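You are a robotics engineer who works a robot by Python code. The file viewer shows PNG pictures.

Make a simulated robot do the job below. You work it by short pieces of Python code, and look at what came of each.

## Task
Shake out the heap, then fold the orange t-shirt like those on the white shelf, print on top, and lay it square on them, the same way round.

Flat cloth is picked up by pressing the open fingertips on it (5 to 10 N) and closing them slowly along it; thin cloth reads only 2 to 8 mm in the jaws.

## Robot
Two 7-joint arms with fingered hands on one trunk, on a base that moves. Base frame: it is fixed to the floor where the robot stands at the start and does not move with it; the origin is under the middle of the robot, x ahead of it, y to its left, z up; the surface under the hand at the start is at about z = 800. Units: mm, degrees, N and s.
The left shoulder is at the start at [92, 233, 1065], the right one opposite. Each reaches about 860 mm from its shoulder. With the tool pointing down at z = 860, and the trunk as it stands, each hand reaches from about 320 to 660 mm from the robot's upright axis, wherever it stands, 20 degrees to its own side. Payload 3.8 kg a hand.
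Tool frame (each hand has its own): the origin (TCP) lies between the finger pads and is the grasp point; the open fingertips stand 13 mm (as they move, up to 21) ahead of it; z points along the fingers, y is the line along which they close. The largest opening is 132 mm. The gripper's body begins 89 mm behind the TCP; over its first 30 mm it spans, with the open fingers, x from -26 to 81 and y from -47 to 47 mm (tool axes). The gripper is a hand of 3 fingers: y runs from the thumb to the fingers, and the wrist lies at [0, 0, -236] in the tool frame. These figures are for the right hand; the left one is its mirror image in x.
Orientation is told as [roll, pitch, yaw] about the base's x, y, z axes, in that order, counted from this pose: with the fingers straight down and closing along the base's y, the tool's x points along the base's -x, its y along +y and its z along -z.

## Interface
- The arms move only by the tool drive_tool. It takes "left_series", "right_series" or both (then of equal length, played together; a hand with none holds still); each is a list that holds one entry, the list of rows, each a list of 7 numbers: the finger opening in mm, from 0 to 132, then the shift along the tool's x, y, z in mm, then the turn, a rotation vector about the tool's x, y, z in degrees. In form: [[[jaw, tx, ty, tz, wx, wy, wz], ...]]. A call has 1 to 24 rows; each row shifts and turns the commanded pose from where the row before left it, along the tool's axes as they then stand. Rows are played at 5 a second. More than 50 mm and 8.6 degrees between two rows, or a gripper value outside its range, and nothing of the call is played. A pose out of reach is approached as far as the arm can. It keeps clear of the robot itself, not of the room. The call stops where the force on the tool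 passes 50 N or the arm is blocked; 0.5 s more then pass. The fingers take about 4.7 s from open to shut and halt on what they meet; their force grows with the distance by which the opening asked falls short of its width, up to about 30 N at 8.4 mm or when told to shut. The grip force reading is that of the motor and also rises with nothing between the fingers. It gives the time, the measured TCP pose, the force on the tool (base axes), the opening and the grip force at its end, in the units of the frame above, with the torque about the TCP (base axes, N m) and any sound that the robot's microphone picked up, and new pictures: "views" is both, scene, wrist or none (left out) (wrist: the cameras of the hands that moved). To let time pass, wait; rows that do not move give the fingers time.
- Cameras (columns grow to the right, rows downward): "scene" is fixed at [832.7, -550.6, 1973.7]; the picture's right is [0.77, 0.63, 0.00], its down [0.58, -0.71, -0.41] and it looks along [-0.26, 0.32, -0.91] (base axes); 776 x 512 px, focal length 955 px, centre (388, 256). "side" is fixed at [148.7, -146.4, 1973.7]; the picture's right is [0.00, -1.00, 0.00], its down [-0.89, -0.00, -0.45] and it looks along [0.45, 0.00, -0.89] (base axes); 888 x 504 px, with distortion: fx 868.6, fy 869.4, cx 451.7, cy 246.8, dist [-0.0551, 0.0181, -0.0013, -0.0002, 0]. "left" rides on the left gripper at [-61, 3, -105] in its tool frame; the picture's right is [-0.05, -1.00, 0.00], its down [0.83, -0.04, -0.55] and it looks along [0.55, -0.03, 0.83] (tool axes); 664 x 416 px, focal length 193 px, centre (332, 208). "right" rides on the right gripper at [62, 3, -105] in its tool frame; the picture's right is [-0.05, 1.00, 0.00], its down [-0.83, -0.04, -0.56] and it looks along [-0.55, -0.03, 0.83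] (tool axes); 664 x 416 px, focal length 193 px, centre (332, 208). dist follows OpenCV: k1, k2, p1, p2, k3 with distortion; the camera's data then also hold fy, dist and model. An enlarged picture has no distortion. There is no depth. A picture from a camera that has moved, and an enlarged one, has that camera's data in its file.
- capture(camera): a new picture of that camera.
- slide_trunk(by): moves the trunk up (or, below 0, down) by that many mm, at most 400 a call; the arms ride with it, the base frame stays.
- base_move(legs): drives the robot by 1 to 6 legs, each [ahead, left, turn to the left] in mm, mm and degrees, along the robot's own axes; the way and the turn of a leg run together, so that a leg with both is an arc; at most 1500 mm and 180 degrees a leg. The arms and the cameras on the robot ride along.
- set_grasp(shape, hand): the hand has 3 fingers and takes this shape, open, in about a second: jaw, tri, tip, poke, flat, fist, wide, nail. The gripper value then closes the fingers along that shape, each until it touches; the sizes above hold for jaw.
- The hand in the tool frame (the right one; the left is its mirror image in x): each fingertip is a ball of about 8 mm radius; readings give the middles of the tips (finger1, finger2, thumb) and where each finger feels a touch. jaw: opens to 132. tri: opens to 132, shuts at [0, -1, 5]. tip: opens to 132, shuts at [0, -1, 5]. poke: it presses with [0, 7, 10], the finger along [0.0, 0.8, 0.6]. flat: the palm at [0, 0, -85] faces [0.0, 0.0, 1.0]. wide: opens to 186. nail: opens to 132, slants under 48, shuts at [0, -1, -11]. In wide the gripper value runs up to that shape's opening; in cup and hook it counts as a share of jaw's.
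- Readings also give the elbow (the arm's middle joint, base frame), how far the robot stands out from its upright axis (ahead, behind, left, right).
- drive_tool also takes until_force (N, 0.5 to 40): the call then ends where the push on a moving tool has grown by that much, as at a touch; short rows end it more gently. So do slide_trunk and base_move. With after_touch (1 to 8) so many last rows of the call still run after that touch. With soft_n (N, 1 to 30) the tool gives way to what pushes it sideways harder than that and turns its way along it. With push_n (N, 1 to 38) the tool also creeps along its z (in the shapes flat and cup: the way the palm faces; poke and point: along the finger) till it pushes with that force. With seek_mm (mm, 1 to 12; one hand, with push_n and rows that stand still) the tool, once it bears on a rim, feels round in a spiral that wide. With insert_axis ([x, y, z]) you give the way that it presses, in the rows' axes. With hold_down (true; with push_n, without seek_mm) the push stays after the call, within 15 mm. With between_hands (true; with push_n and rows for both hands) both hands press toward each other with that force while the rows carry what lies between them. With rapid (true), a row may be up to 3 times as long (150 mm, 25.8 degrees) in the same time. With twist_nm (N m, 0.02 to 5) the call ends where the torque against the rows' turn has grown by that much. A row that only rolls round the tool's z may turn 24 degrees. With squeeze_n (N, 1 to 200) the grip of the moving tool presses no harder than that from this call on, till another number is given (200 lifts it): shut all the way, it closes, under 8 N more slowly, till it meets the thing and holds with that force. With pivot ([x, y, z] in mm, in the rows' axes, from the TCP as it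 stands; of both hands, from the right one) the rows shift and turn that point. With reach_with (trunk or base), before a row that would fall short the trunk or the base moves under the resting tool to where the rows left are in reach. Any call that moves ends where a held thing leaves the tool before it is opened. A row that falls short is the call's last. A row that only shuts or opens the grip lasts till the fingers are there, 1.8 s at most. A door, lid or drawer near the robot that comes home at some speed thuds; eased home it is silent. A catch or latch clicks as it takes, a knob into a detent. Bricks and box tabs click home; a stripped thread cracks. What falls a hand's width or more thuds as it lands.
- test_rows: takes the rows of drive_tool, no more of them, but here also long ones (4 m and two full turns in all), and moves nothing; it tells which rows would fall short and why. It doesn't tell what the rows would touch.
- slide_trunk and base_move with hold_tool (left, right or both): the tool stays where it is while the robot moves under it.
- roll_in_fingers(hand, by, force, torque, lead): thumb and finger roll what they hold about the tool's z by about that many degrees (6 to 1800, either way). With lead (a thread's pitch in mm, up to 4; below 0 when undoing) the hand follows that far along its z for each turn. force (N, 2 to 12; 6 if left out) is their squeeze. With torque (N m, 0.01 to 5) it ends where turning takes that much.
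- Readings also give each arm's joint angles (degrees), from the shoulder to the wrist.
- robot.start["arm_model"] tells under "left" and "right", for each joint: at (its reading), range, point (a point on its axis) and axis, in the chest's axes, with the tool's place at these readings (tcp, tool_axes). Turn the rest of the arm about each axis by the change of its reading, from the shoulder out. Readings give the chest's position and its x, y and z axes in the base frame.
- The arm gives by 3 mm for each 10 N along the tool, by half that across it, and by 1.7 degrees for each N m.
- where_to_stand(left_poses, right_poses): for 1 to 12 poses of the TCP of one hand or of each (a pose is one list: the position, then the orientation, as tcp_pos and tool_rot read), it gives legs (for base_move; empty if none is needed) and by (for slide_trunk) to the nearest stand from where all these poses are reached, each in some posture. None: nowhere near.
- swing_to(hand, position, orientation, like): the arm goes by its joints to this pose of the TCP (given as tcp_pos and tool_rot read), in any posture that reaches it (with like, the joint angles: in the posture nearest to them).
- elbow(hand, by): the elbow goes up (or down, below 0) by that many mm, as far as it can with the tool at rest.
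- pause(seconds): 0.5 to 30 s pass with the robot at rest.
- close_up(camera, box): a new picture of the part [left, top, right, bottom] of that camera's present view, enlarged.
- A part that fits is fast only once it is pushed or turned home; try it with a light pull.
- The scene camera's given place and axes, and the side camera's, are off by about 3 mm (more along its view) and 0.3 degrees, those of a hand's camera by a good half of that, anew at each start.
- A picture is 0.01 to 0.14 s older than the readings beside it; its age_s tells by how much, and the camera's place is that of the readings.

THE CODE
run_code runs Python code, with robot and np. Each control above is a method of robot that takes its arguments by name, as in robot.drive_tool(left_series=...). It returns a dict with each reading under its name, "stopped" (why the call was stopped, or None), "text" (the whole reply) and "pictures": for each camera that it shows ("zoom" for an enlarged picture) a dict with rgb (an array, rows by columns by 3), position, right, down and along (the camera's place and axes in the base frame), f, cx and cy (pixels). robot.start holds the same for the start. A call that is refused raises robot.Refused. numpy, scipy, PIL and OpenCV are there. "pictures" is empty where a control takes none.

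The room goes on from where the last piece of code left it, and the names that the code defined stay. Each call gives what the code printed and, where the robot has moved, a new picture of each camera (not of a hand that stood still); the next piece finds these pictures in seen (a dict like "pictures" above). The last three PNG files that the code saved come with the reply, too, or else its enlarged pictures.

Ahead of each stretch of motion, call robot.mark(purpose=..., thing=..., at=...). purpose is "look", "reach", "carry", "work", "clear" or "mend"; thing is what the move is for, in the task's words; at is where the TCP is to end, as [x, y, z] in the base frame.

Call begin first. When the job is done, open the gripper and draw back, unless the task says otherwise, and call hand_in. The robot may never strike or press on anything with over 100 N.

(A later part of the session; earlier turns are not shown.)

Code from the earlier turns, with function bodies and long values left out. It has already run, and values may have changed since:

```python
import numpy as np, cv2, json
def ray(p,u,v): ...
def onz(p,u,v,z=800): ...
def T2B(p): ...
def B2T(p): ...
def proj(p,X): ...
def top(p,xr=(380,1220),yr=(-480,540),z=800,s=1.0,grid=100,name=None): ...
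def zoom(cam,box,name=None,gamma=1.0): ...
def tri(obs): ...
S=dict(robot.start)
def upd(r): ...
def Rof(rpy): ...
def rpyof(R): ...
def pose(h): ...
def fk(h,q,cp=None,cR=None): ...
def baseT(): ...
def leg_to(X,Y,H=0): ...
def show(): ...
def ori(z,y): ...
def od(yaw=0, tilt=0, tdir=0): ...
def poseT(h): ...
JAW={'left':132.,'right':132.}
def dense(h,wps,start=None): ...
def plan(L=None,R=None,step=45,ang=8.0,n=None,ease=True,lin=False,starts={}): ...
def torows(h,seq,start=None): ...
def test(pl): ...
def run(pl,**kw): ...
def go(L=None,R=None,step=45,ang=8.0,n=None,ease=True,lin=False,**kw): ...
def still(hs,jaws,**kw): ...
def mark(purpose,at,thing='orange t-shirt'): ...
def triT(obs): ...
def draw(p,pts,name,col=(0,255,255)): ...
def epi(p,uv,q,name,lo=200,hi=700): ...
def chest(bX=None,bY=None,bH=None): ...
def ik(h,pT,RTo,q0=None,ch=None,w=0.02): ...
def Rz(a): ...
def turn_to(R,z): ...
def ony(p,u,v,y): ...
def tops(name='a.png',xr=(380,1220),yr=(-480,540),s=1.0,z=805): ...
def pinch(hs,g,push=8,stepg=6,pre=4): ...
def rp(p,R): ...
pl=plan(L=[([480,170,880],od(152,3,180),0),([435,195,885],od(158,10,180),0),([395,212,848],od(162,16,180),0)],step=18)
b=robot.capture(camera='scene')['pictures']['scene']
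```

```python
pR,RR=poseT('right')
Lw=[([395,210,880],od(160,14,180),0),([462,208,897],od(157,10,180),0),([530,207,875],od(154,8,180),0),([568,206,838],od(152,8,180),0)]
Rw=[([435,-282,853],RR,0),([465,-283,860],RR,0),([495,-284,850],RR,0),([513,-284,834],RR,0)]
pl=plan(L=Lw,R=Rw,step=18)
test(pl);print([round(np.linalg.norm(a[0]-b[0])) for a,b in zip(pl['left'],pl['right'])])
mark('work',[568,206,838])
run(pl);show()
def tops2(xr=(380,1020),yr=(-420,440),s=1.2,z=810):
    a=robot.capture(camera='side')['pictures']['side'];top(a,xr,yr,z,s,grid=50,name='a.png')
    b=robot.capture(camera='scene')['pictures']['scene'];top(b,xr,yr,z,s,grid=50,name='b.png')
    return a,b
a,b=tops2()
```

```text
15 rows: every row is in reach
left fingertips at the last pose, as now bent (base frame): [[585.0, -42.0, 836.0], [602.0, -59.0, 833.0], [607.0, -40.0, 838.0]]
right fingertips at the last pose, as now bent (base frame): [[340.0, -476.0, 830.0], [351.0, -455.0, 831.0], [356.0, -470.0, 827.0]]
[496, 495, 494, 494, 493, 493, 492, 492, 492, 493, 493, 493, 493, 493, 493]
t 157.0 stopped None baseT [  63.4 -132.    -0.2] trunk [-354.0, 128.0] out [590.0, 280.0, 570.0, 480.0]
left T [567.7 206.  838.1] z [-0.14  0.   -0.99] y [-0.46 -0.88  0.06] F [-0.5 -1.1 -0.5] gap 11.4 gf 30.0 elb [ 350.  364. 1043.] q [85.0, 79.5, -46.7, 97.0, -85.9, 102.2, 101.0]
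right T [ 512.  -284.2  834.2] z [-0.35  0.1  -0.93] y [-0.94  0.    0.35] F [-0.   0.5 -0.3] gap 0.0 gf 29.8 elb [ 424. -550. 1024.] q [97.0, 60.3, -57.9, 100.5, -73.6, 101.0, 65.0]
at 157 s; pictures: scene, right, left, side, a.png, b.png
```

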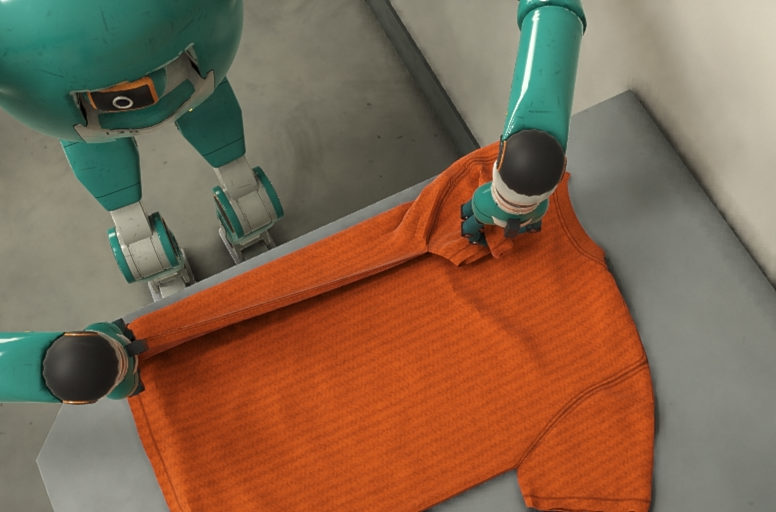

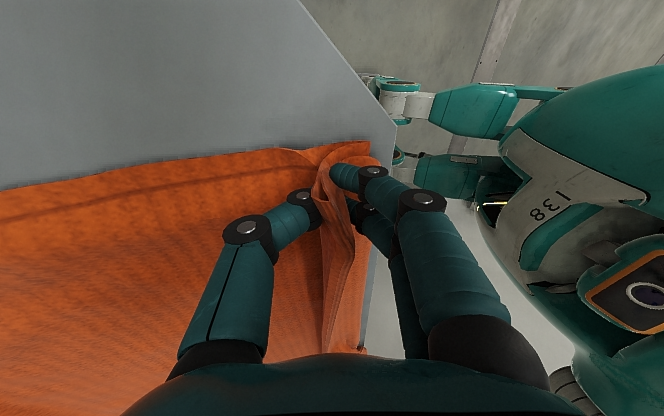

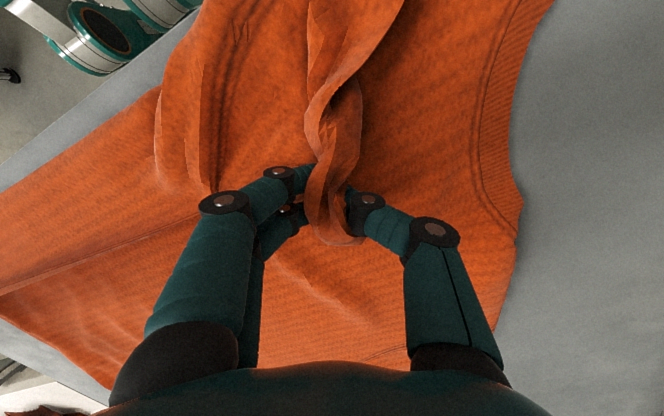

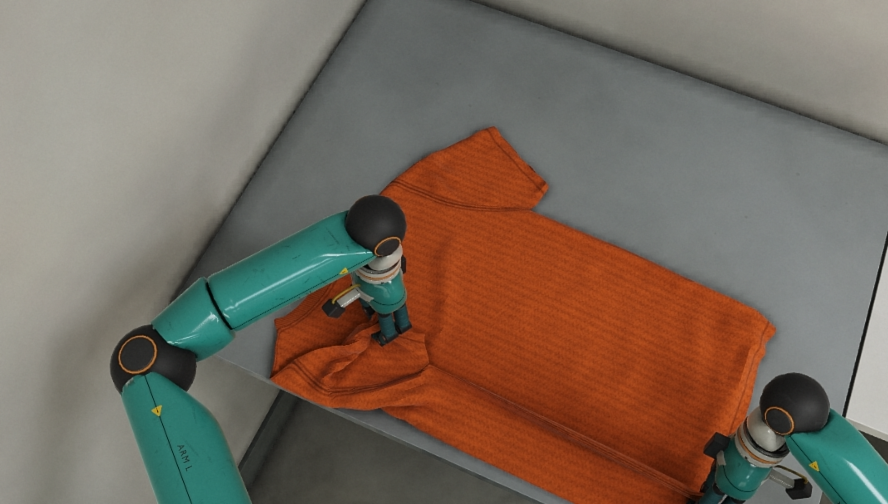

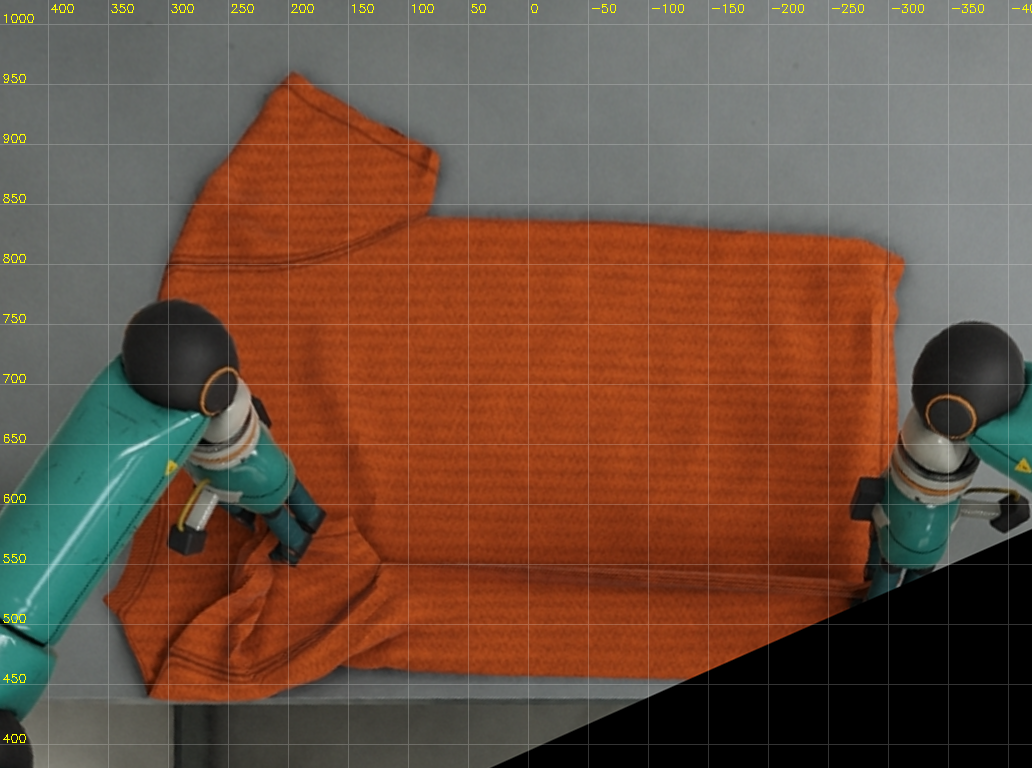

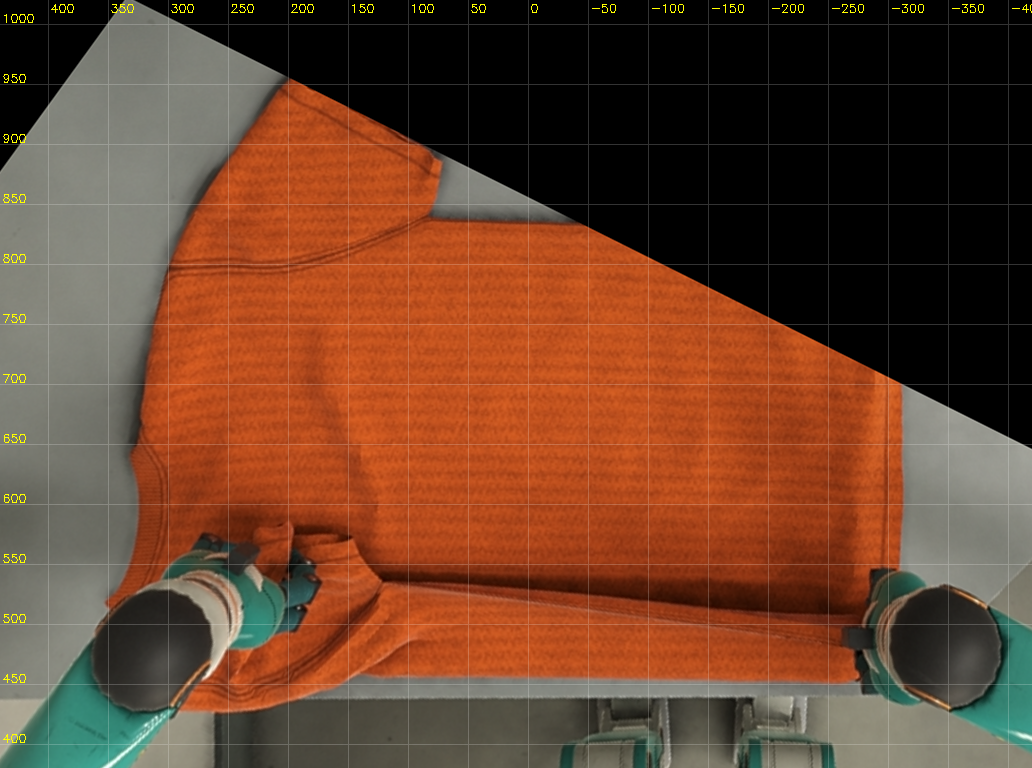

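```python
mark('work',[606,183,830])
go(L=[([606,183,832],od(148,8,180),0)],R=[([530,-288,828],None,0)],step=10);show()
a,b=tops2()
```

```text
t 158.7 stopped None baseT [  63.4 -132.    -0.2] trunk [-354.0, 128.0] out [630.0, 280.0, 540.0, 480.0]
left T [606.4 182.4 832.6] z [-0.14 -0.   -0.99] y [-0.53 -0.85  0.07] F [-0.6 -0.5 -0.2] gap 11.4 gf 30.1 elb [ 384.  334. 1030.] q [89.6, 71.4, -48.9, 87.9, -89.7, 104.0, 95.4]
right T [ 530.4 -287.2  828.5] z [-0.35  0.09 -0.93] y [-0.94  0.    0.35] F [-0.2  0.5 -0.3] gap 0.0 gf 30.6 elb [ 428. -543. 1021.] q [97.4, 58.8, -58.5, 95.8, -74.9, 101.7, 61.6]
at 159 s; pictures: scene, right, left, side, a.png, b.png
```

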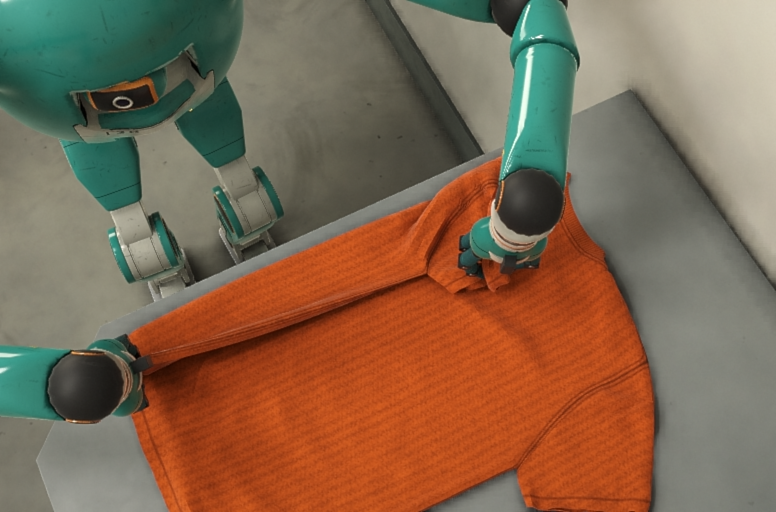

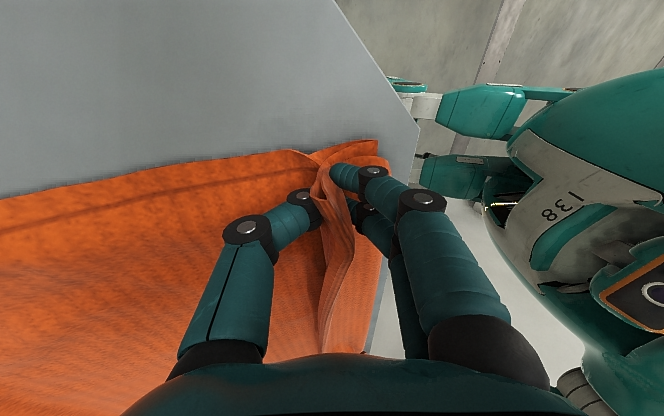

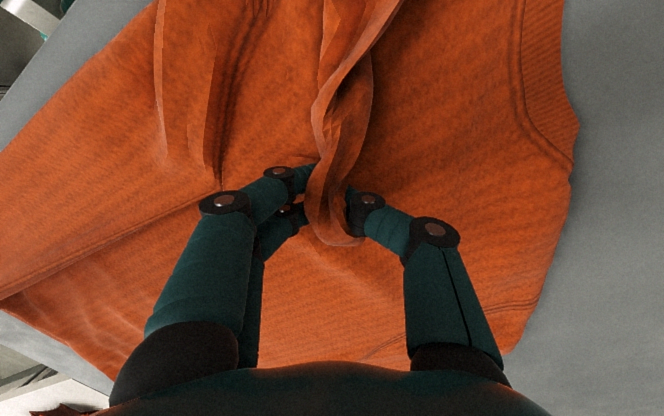

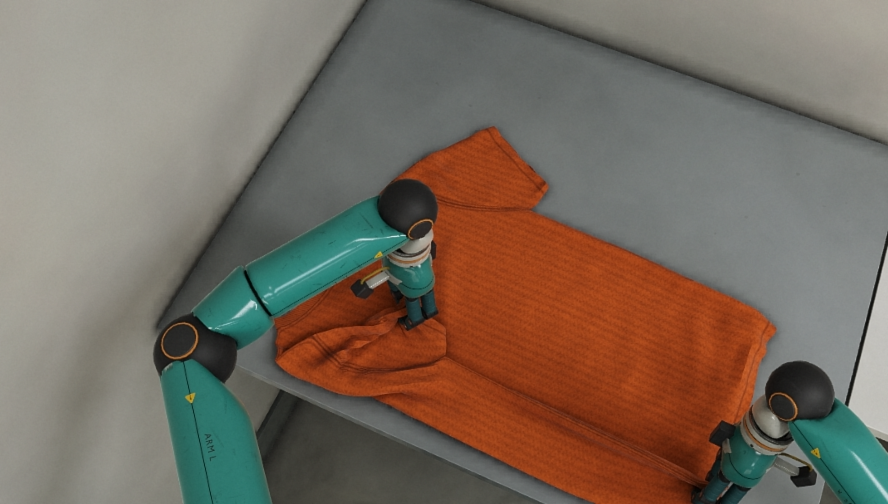

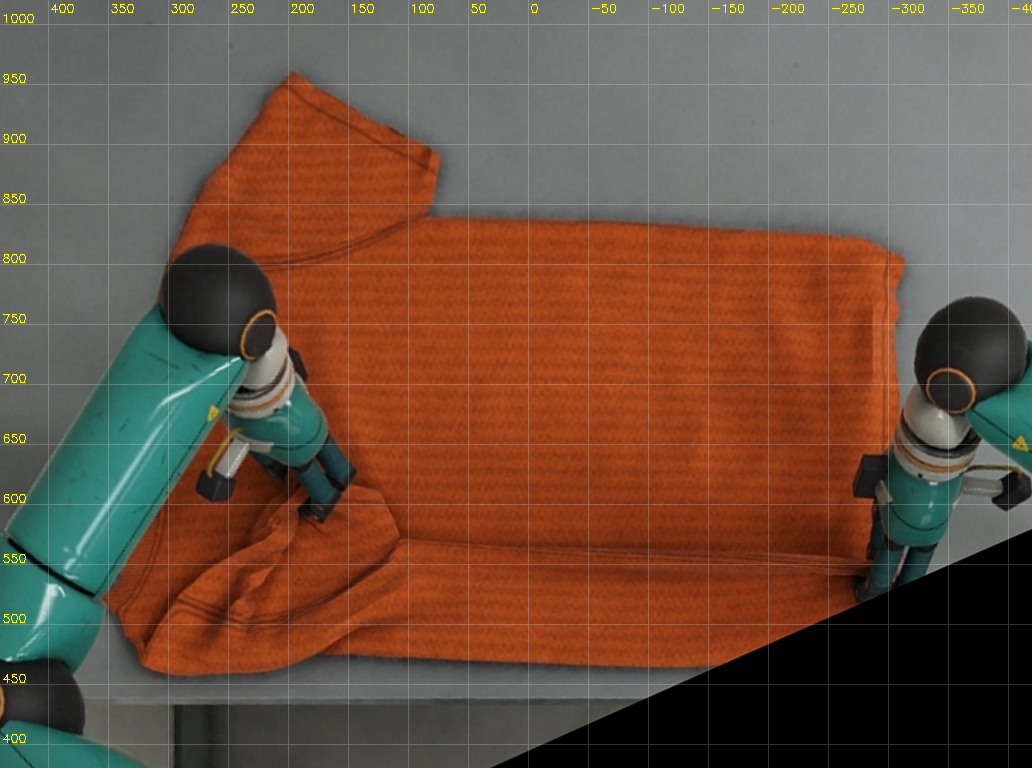

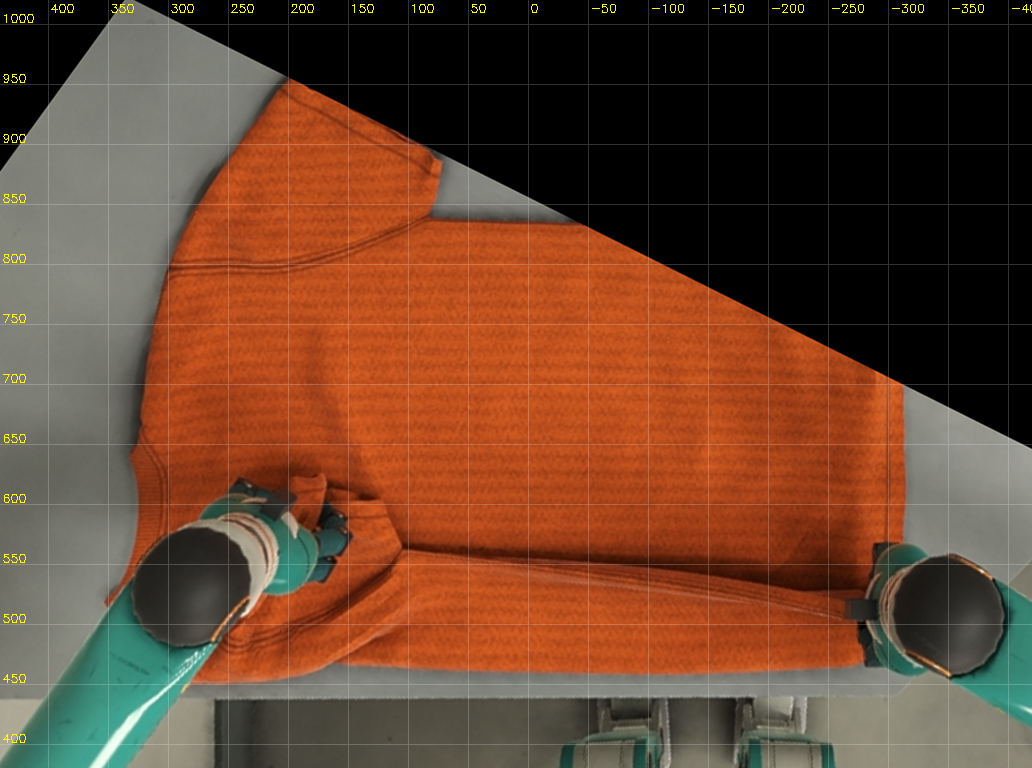

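```python
mark('clear',[640,175,900])
go(L=[([608,180,828],None,56)],R=[([548,-288,828],None,40)],n=10,ease=False)
go(L=[([618,178,865],od(148,6,180),62),([690,168,895],od(150),62)],R=[([570,-286,858],od(100,15,180),44),([620,-275,890],od(135,5,180),44)],step=25);show()
mark('reach',[910,158,812])
r=upd(robot.base_move(legs=[leg_to(218,-135,0)]));show()
a,b=tops2()
```

```text
t 163.1 stopped None baseT [  63.4 -132.    -0.2] trunk [-354.0, 128.0] out [670.0, 280.0, 490.0, 440.0]
left T [690.3 167.4 894.5] z [-0.   -0.01 -1.  ] y [-0.5  -0.86  0.01] F [-0.1 -0.6 -0.5] gap 61.5 gf 0.0 elb [ 424.  288. 1064.] q [103.7, 64.1, -54.0, 70.6, -94.1, 103.3, 89.8]
right T [ 619.7 -274.9  889.2] z [-0.09 -0.   -1.  ] y [-0.7  -0.71  0.06] F [0.1 0.  0. ] gap 43.5 gf 0.0 elb [ 451. -503. 1085.] q [113.2, 54.9, -67.0, 85.4, -82.3, 100.2, 11.4]
t 165.0 stopped None baseT [ 219.6 -135.1   -0.2] trunk [-354.0, 127.0] out [670.0, 280.0, 490.0, 440.0]
left T [842.5 167.2 895.2] z [ 0.   -0.01 -1.  ] y [-0.5  -0.87  0.01] F [-0.2 -0.4 -0.3] gap 61.5 gf 0.0 elb [ 577.  288. 1064.] q [103.7, 64.1, -54.0, 70.8, -94.1, 103.3, 89.9]
right T [ 773.7 -275.6  889.6] z [-0.09 -0.   -1.  ] y [-0.7  -0.71  0.06] F [-0.2  0.  -0.2] gap 43.5 gf 0.1 elb [ 607. -504. 1085.] q [113.2, 55.0, -67.0, 85.4, -82.3, 100.2, 11.5]
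at 165 s; pictures: scene, right, left, side, a.png, b.png
```

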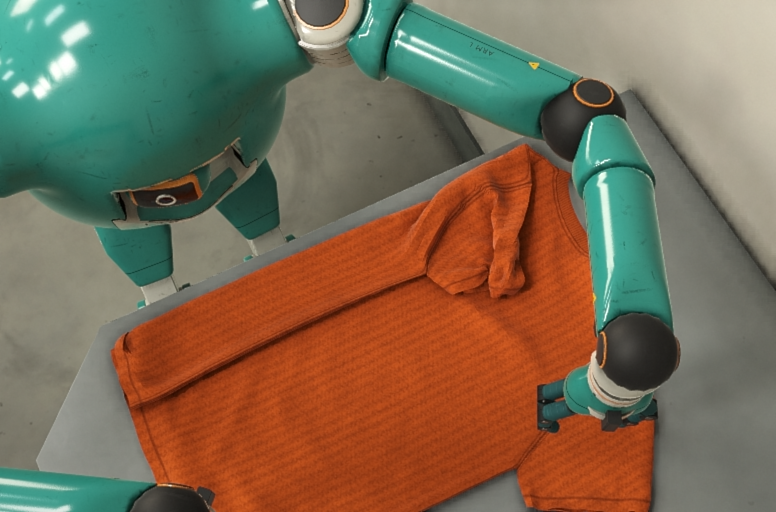

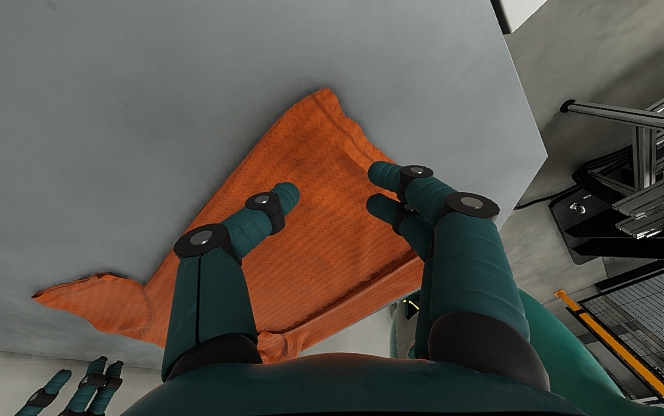

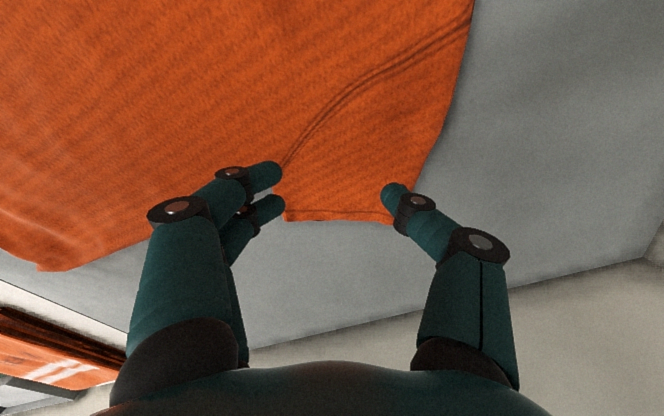

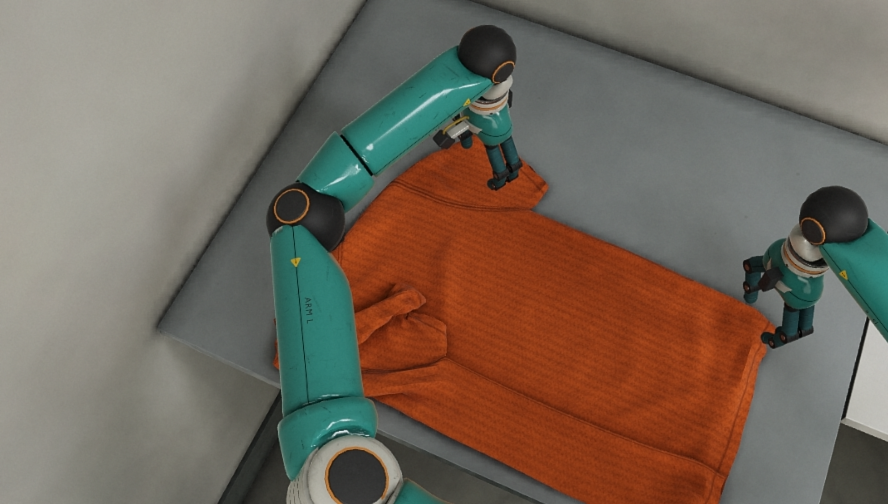

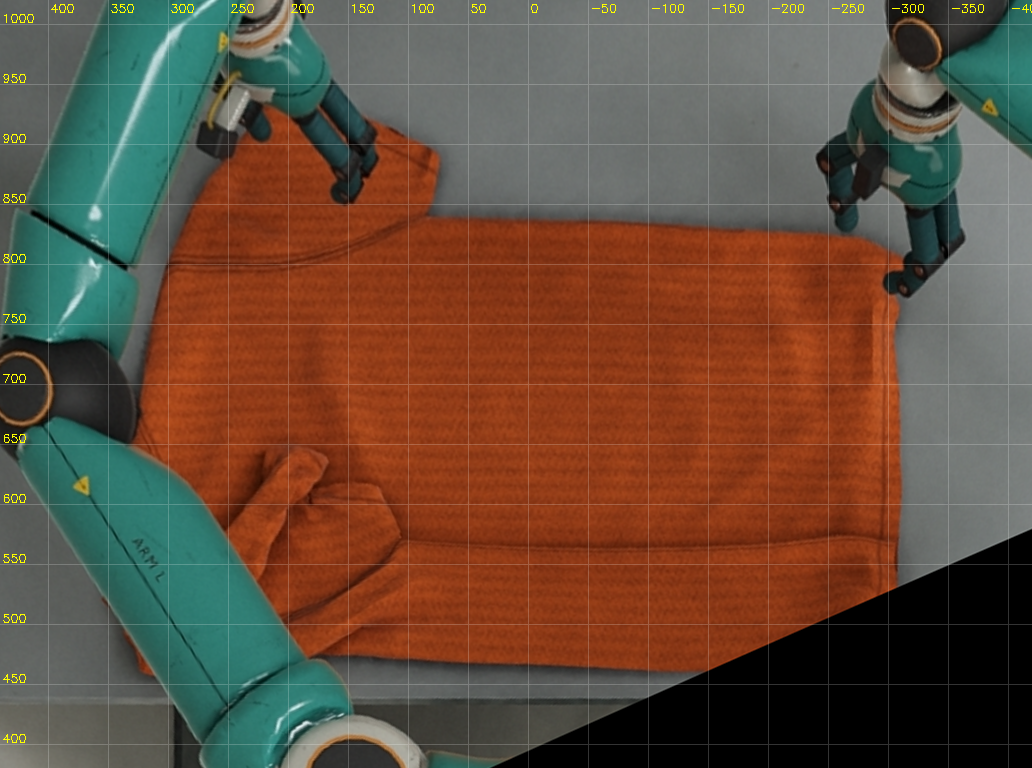

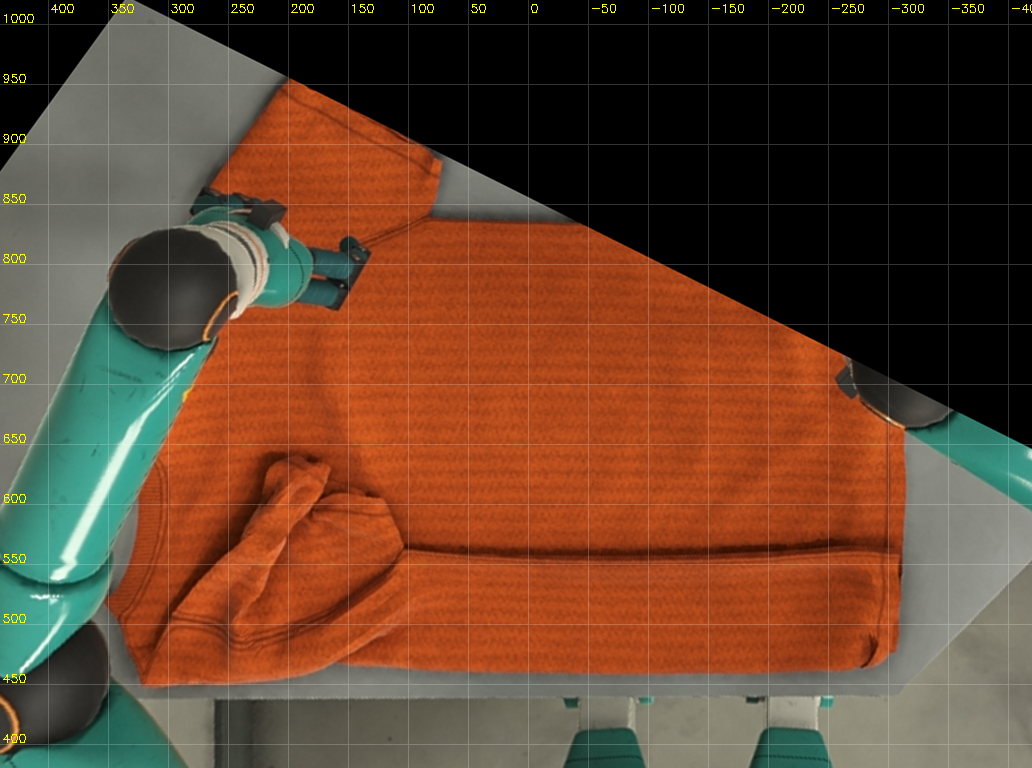

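```python
pl=plan(L=[([900,159,850],od(150),58),([906,157,823],od(150),58)],R=[([792,-268,850],od(175),46),([795,-266,823],od(180),46)],step=20)
test(pl);run(pl);show()
zoom('left',[170,60,500,280],'a.png',.8);zoom('right',[170,60,500,280],'b.png',.8)
```

```text
8 rows: every row is in reach
left fingertips at the last pose, as now bent (base frame): [[853.0, -240.0, 818.0], [867.0, -259.0, 818.0], [924.0, -203.0, 819.0]]
right fingertips at the last pose, as now bent (base frame): [[616.0, -600.0, 818.0], [594.0, -590.0, 818.0], [630.0, -539.0, 819.0]]
t 167.1 stopped None baseT [ 219.8 -135.1   -0.2] trunk [-354.0, 127.0] out [730.0, 280.0, 420.0, 430.0]
left T [906.4 157.  822.7] z [ 0. -0. -1.] y [-0.5  -0.87  0.  ] F [-0.1 -0.5  0.2] gap 58.8 gf 0.0 elb [ 614.  219. 1039.] q [105.1, 49.8, -58.6, 44.7, -100.2, 94.7, 77.2]
right T [ 795.8 -265.7  822.9] z [-0.01 -0.   -1.  ] y [ 0. -1.  0.] F [0.1 0.2 0. ] gap 45.3 gf 0.2 elb [ 610. -499. 1050.] q [107.2, 52.2, -68.4, 85.6, -91.4, 92.2, -33.0]
at 167 s; pictures: scene, right, left, side, a.png, b.png
```

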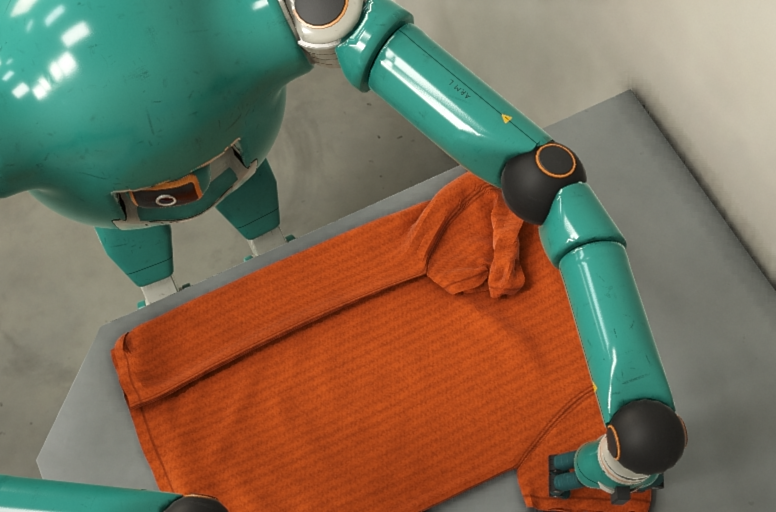

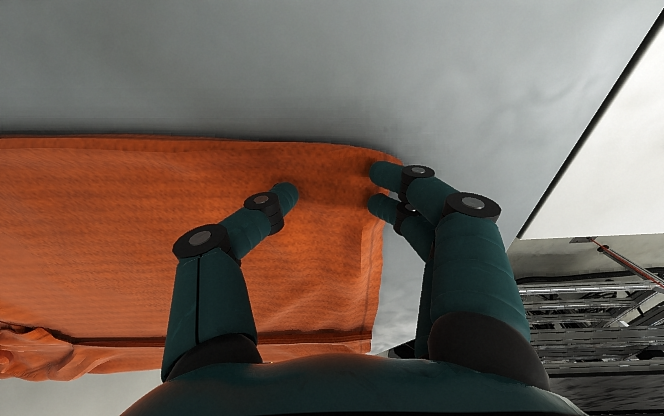

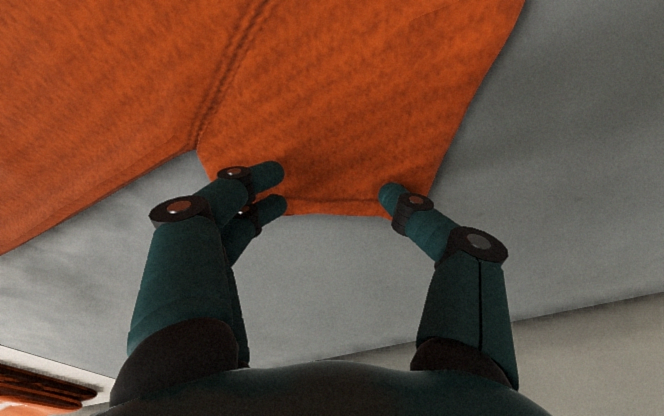

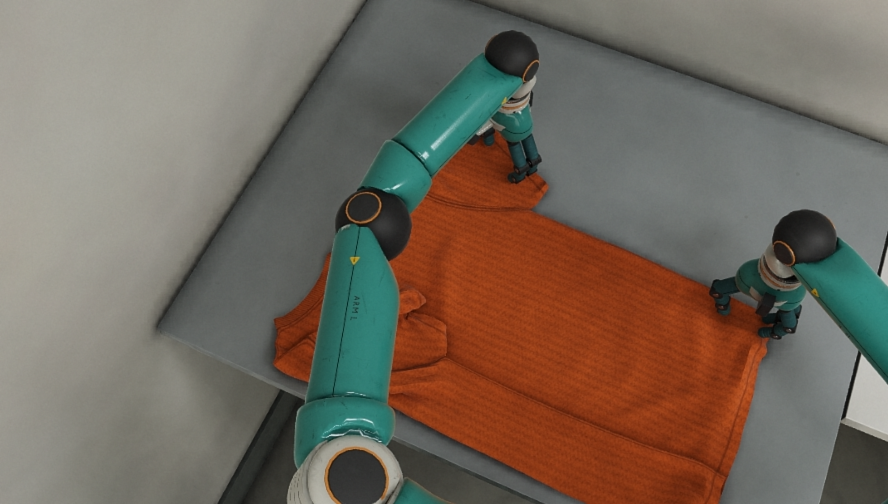

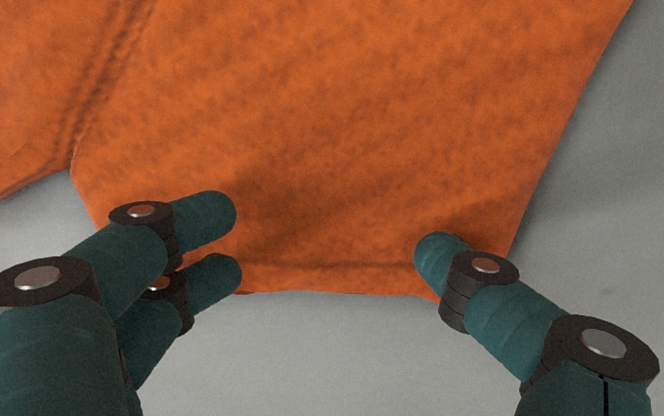

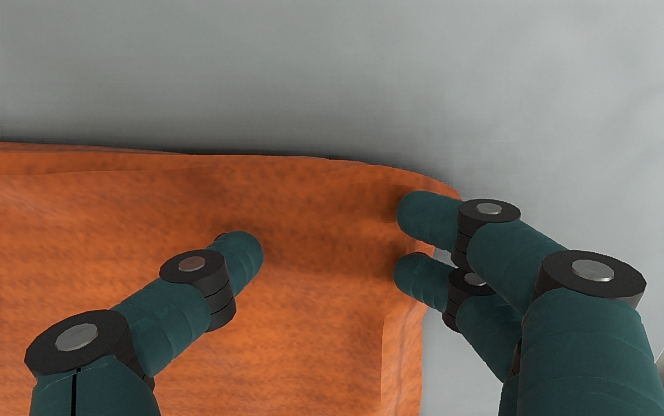

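```python
def pinch2(gL,gR,shL=0,shR=0,n=12,push=8,pre=5,preL=0,preR=0):
    a={}
    for h,g,sh,p0 in(('left',gL,shL,preL),('right',gR,shR,preR)):
        if g is None: continue
        rows=[[float(g),0,(p0 if i==0 else 0),0,0,0,0] for i in range(pre)]
        js=np.linspace(g,14,n+1)
        for i in range(n): rows.append([float(js[i+1]),0,float(sh*(js[i]-js[i+1])/2),0,0,0,0])
        rows+=[[0.,0,0,0,0,0,0]]*3
        a[h+'_series']=[rows];JAW[h]=0.
    r=upd(robot.drive_tool(**a,push_n=push))
    if r['stopped']: print('STOPPED',r['stopped'])
    for k in a: h=k[:-7];print(h,'gap',S[h+'_finger_gap'],'tips',S[h+'_fingertips'],'z',S[h+'_tcp_pos'][2],'F',S[h+'_ft_force'])
    return r
r=pinch2(58,46,0,-1,n=10,preR=-3);show()
zoom('left',[170,60,500,280],'a.png',.8);zoom('right',[170,60,500,280],'b.png',.8)
```

```text
left gap 13.2 tips [[-11.5, 8.5, 3.1], [12.6, 8.5, 1.8], [0.1, -6.7, -1.2]] z 809.8 F [-2.4, -0.4, 7.0]
right gap 10.2 tips [[12.4, 6.3, 2.0], [-11.6, 8.3, 2.3], [0.4, -3.8, -1.0]] z 806.8 F [-1.2, -0.3, 9.2]
t 171.4 stopped None baseT [ 219.8 -135.1   -0.2] trunk [-354.0, 127.0] out [730.0, 280.0, 420.0, 420.0]
left T [906.1 156.7 809.8] z [-0. -0. -1.] y [-0.5  -0.87  0.01] F [-2.  -1.3  7. ] gap 13.2 gf 30.4 elb [ 615.  216. 1033.] q [104.2, 48.9, -58.9, 43.6, -100.4, 93.5, 76.8]
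right T [ 795.  -247.   806.8] z [ 0.  0. -1.] y [-0. -1. -0.] F [-1.  -0.8  9.2] gap 10.2 gf 30.1 elb [ 615. -485. 1040.] q [106.5, 49.2, -69.2, 84.5, -93.0, 90.7, -31.5]
at 172 s; pictures: scene, right, left, side, a.png, b.png
```

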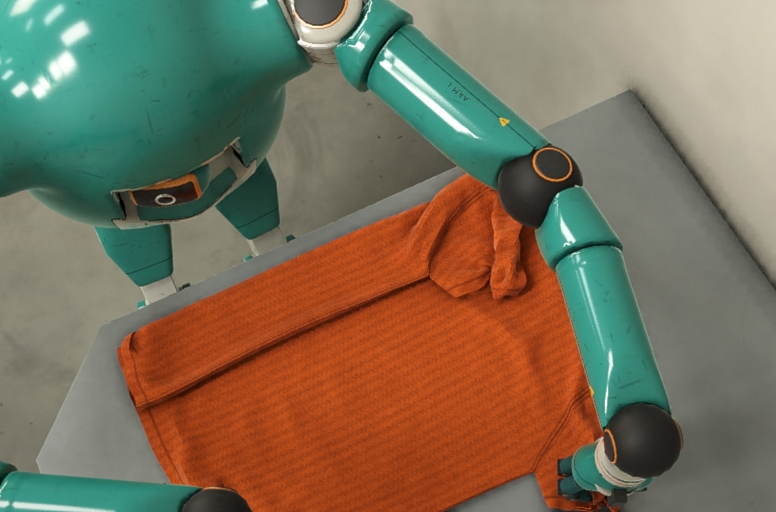

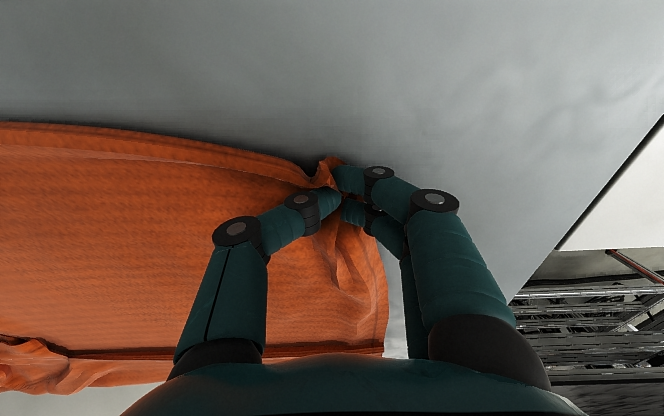

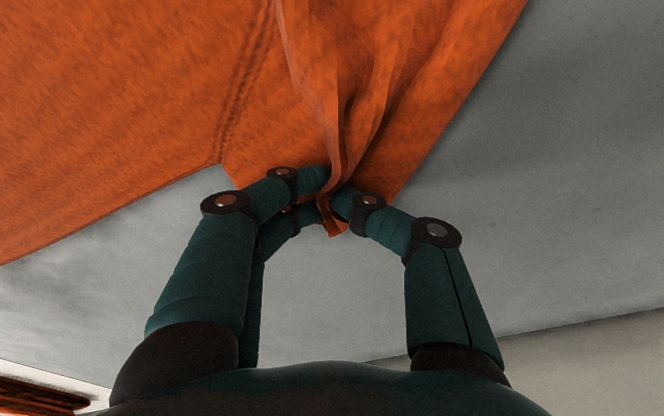

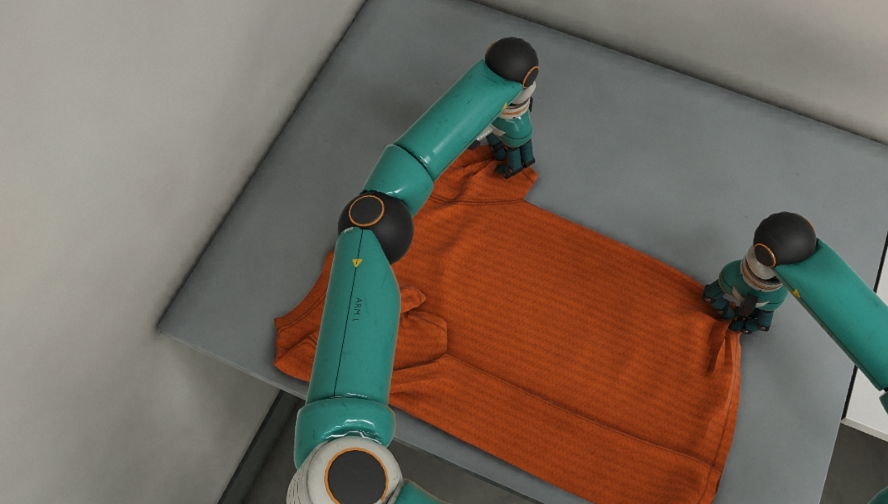

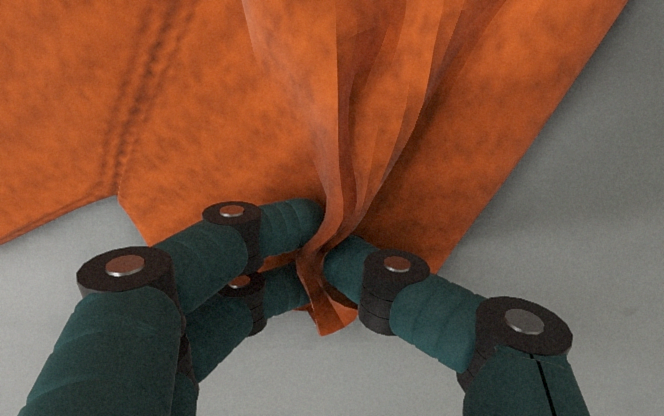

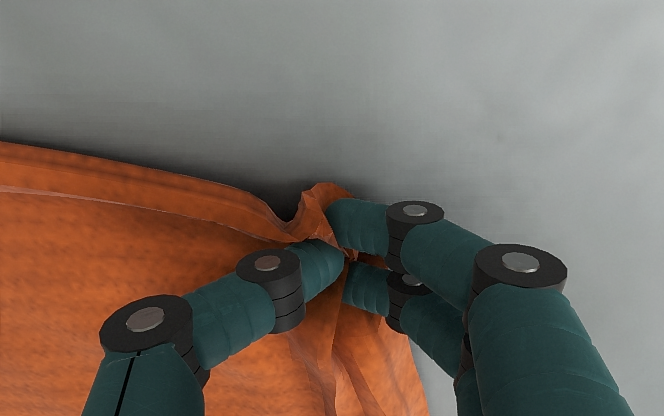

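```python
a,b=tops2()
```

```text
at 172 s; pictures: a.png, b.png
```

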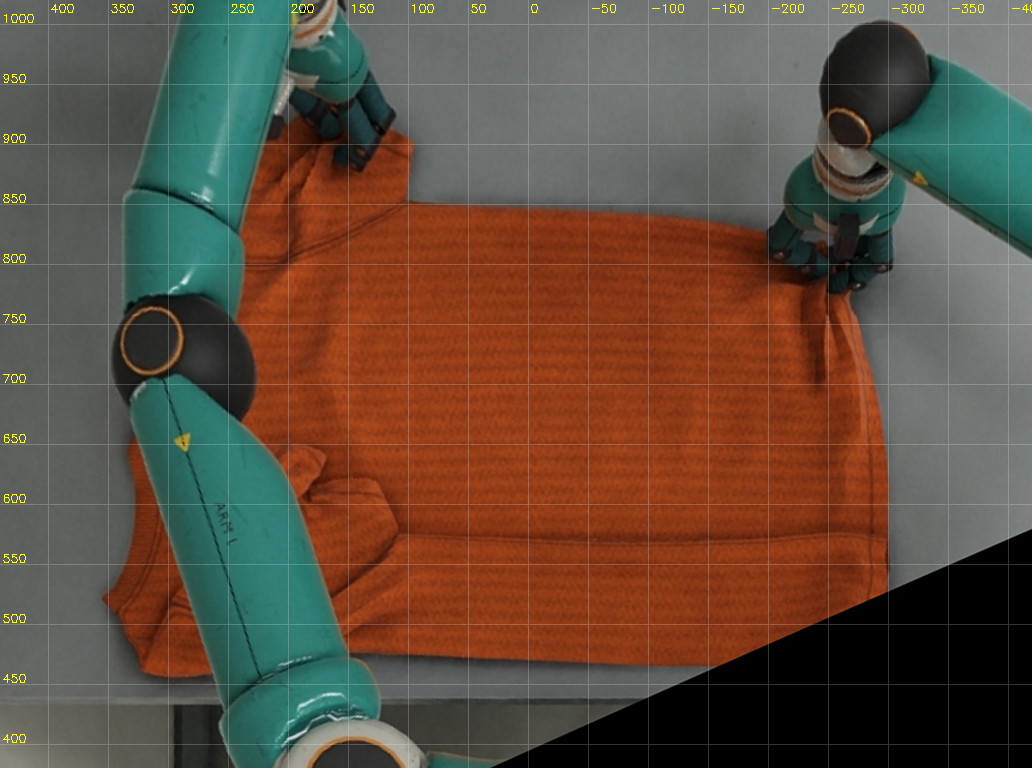

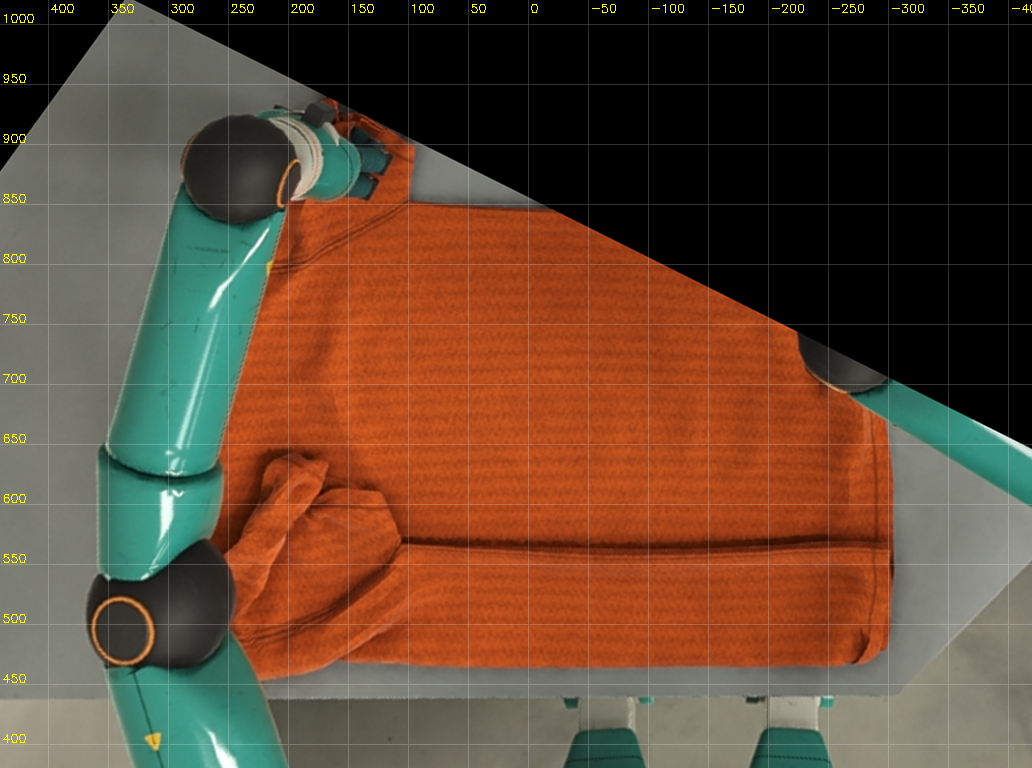

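```python
pl=plan(L=[([898,155,850],od(150,6,0),0),([850,150,925],od(150,25,0),0)],R=[([794,-249,826],od(180,8,0),0),([786,-253,850],od(180,30,0),0)],step=18,ang=4)
test(pl);print([round(np.linalg.norm(a[0]-b[0])) for a,b in zip(pl['left'],pl['right'])])
mark('work',[560,148,850])
r=run(pl);show()
if not r['stopped'] and S['left_finger_gap']>1 and S['right_finger_gap']>1:
    r=upd(robot.base_move(legs=[leg_to(115,-135,-0.2)]));show()
a,b=tops2()
```

```text
9 rows: every row is in reach
left fingertips at the last pose, as now bent (base frame): [[825.0, -207.0, 911.0], [837.0, -225.0, 921.0], [841.0, -206.0, 923.0]]
right fingertips at the last pose, as now bent (base frame): [[622.0, -563.0, 850.0], [603.0, -556.0, 838.0], [616.0, -548.0, 846.0]]
[419, 418, 418, 417, 417, 416, 415, 415, 415]
t 174.0 stopped None baseT [ 219.8 -135.1   -0.2] trunk [-354.0, 127.0] out [650.0, 280.0, 550.0, 460.0]
left T [849.7 150.5 920.7] z [ 0.42  0.01 -0.91] y [-0.45 -0.86 -0.22] F [-0.2 -0.8 -0.4] gap 8.1 gf 29.9 elb [ 530.  340. 1068.] q [96.8, 76.0, -49.8, 99.3, -104.8, 85.4, 105.6]
right T [ 786.7 -252.4  845.9] z [ 0.5  -0.   -0.87] y [ 0. -1.  0.] F [-0.1  0.2 -0.2] gap 5.7 gf 29.8 elb [ 589. -540. 1056.] q [105.3, 60.3, -70.2, 116.8, -119.9, 84.5, -8.3]
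t 175.9 stopped None baseT [ 116.3 -130.9   -0.1] trunk [-354.0, 127.0] out [650.0, 280.0, 550.0, 470.0]
left T [746.2 149.9 919.7] z [ 0.42  0.01 -0.91] y [-0.45 -0.86 -0.22] F [-0.  -0.7 -0.2] gap 8.1 gf 29.5 elb [ 426.  340. 1068.] q [96.9, 75.8, -49.8, 99.1, -104.8, 85.4, 105.5]
right T [ 683.  -252.1  845.6] z [ 0.5  -0.   -0.87] y [-0. -1.  0.] F [ 0.1  0.1 -0.2] gap 5.1 gf 30.3 elb [ 484. -540. 1055.] q [105.2, 60.5, -70.2, 117.0, -120.3, 84.3, -8.1]
at 176 s; pictures: scene, right, left, side, a.png, b.png
```

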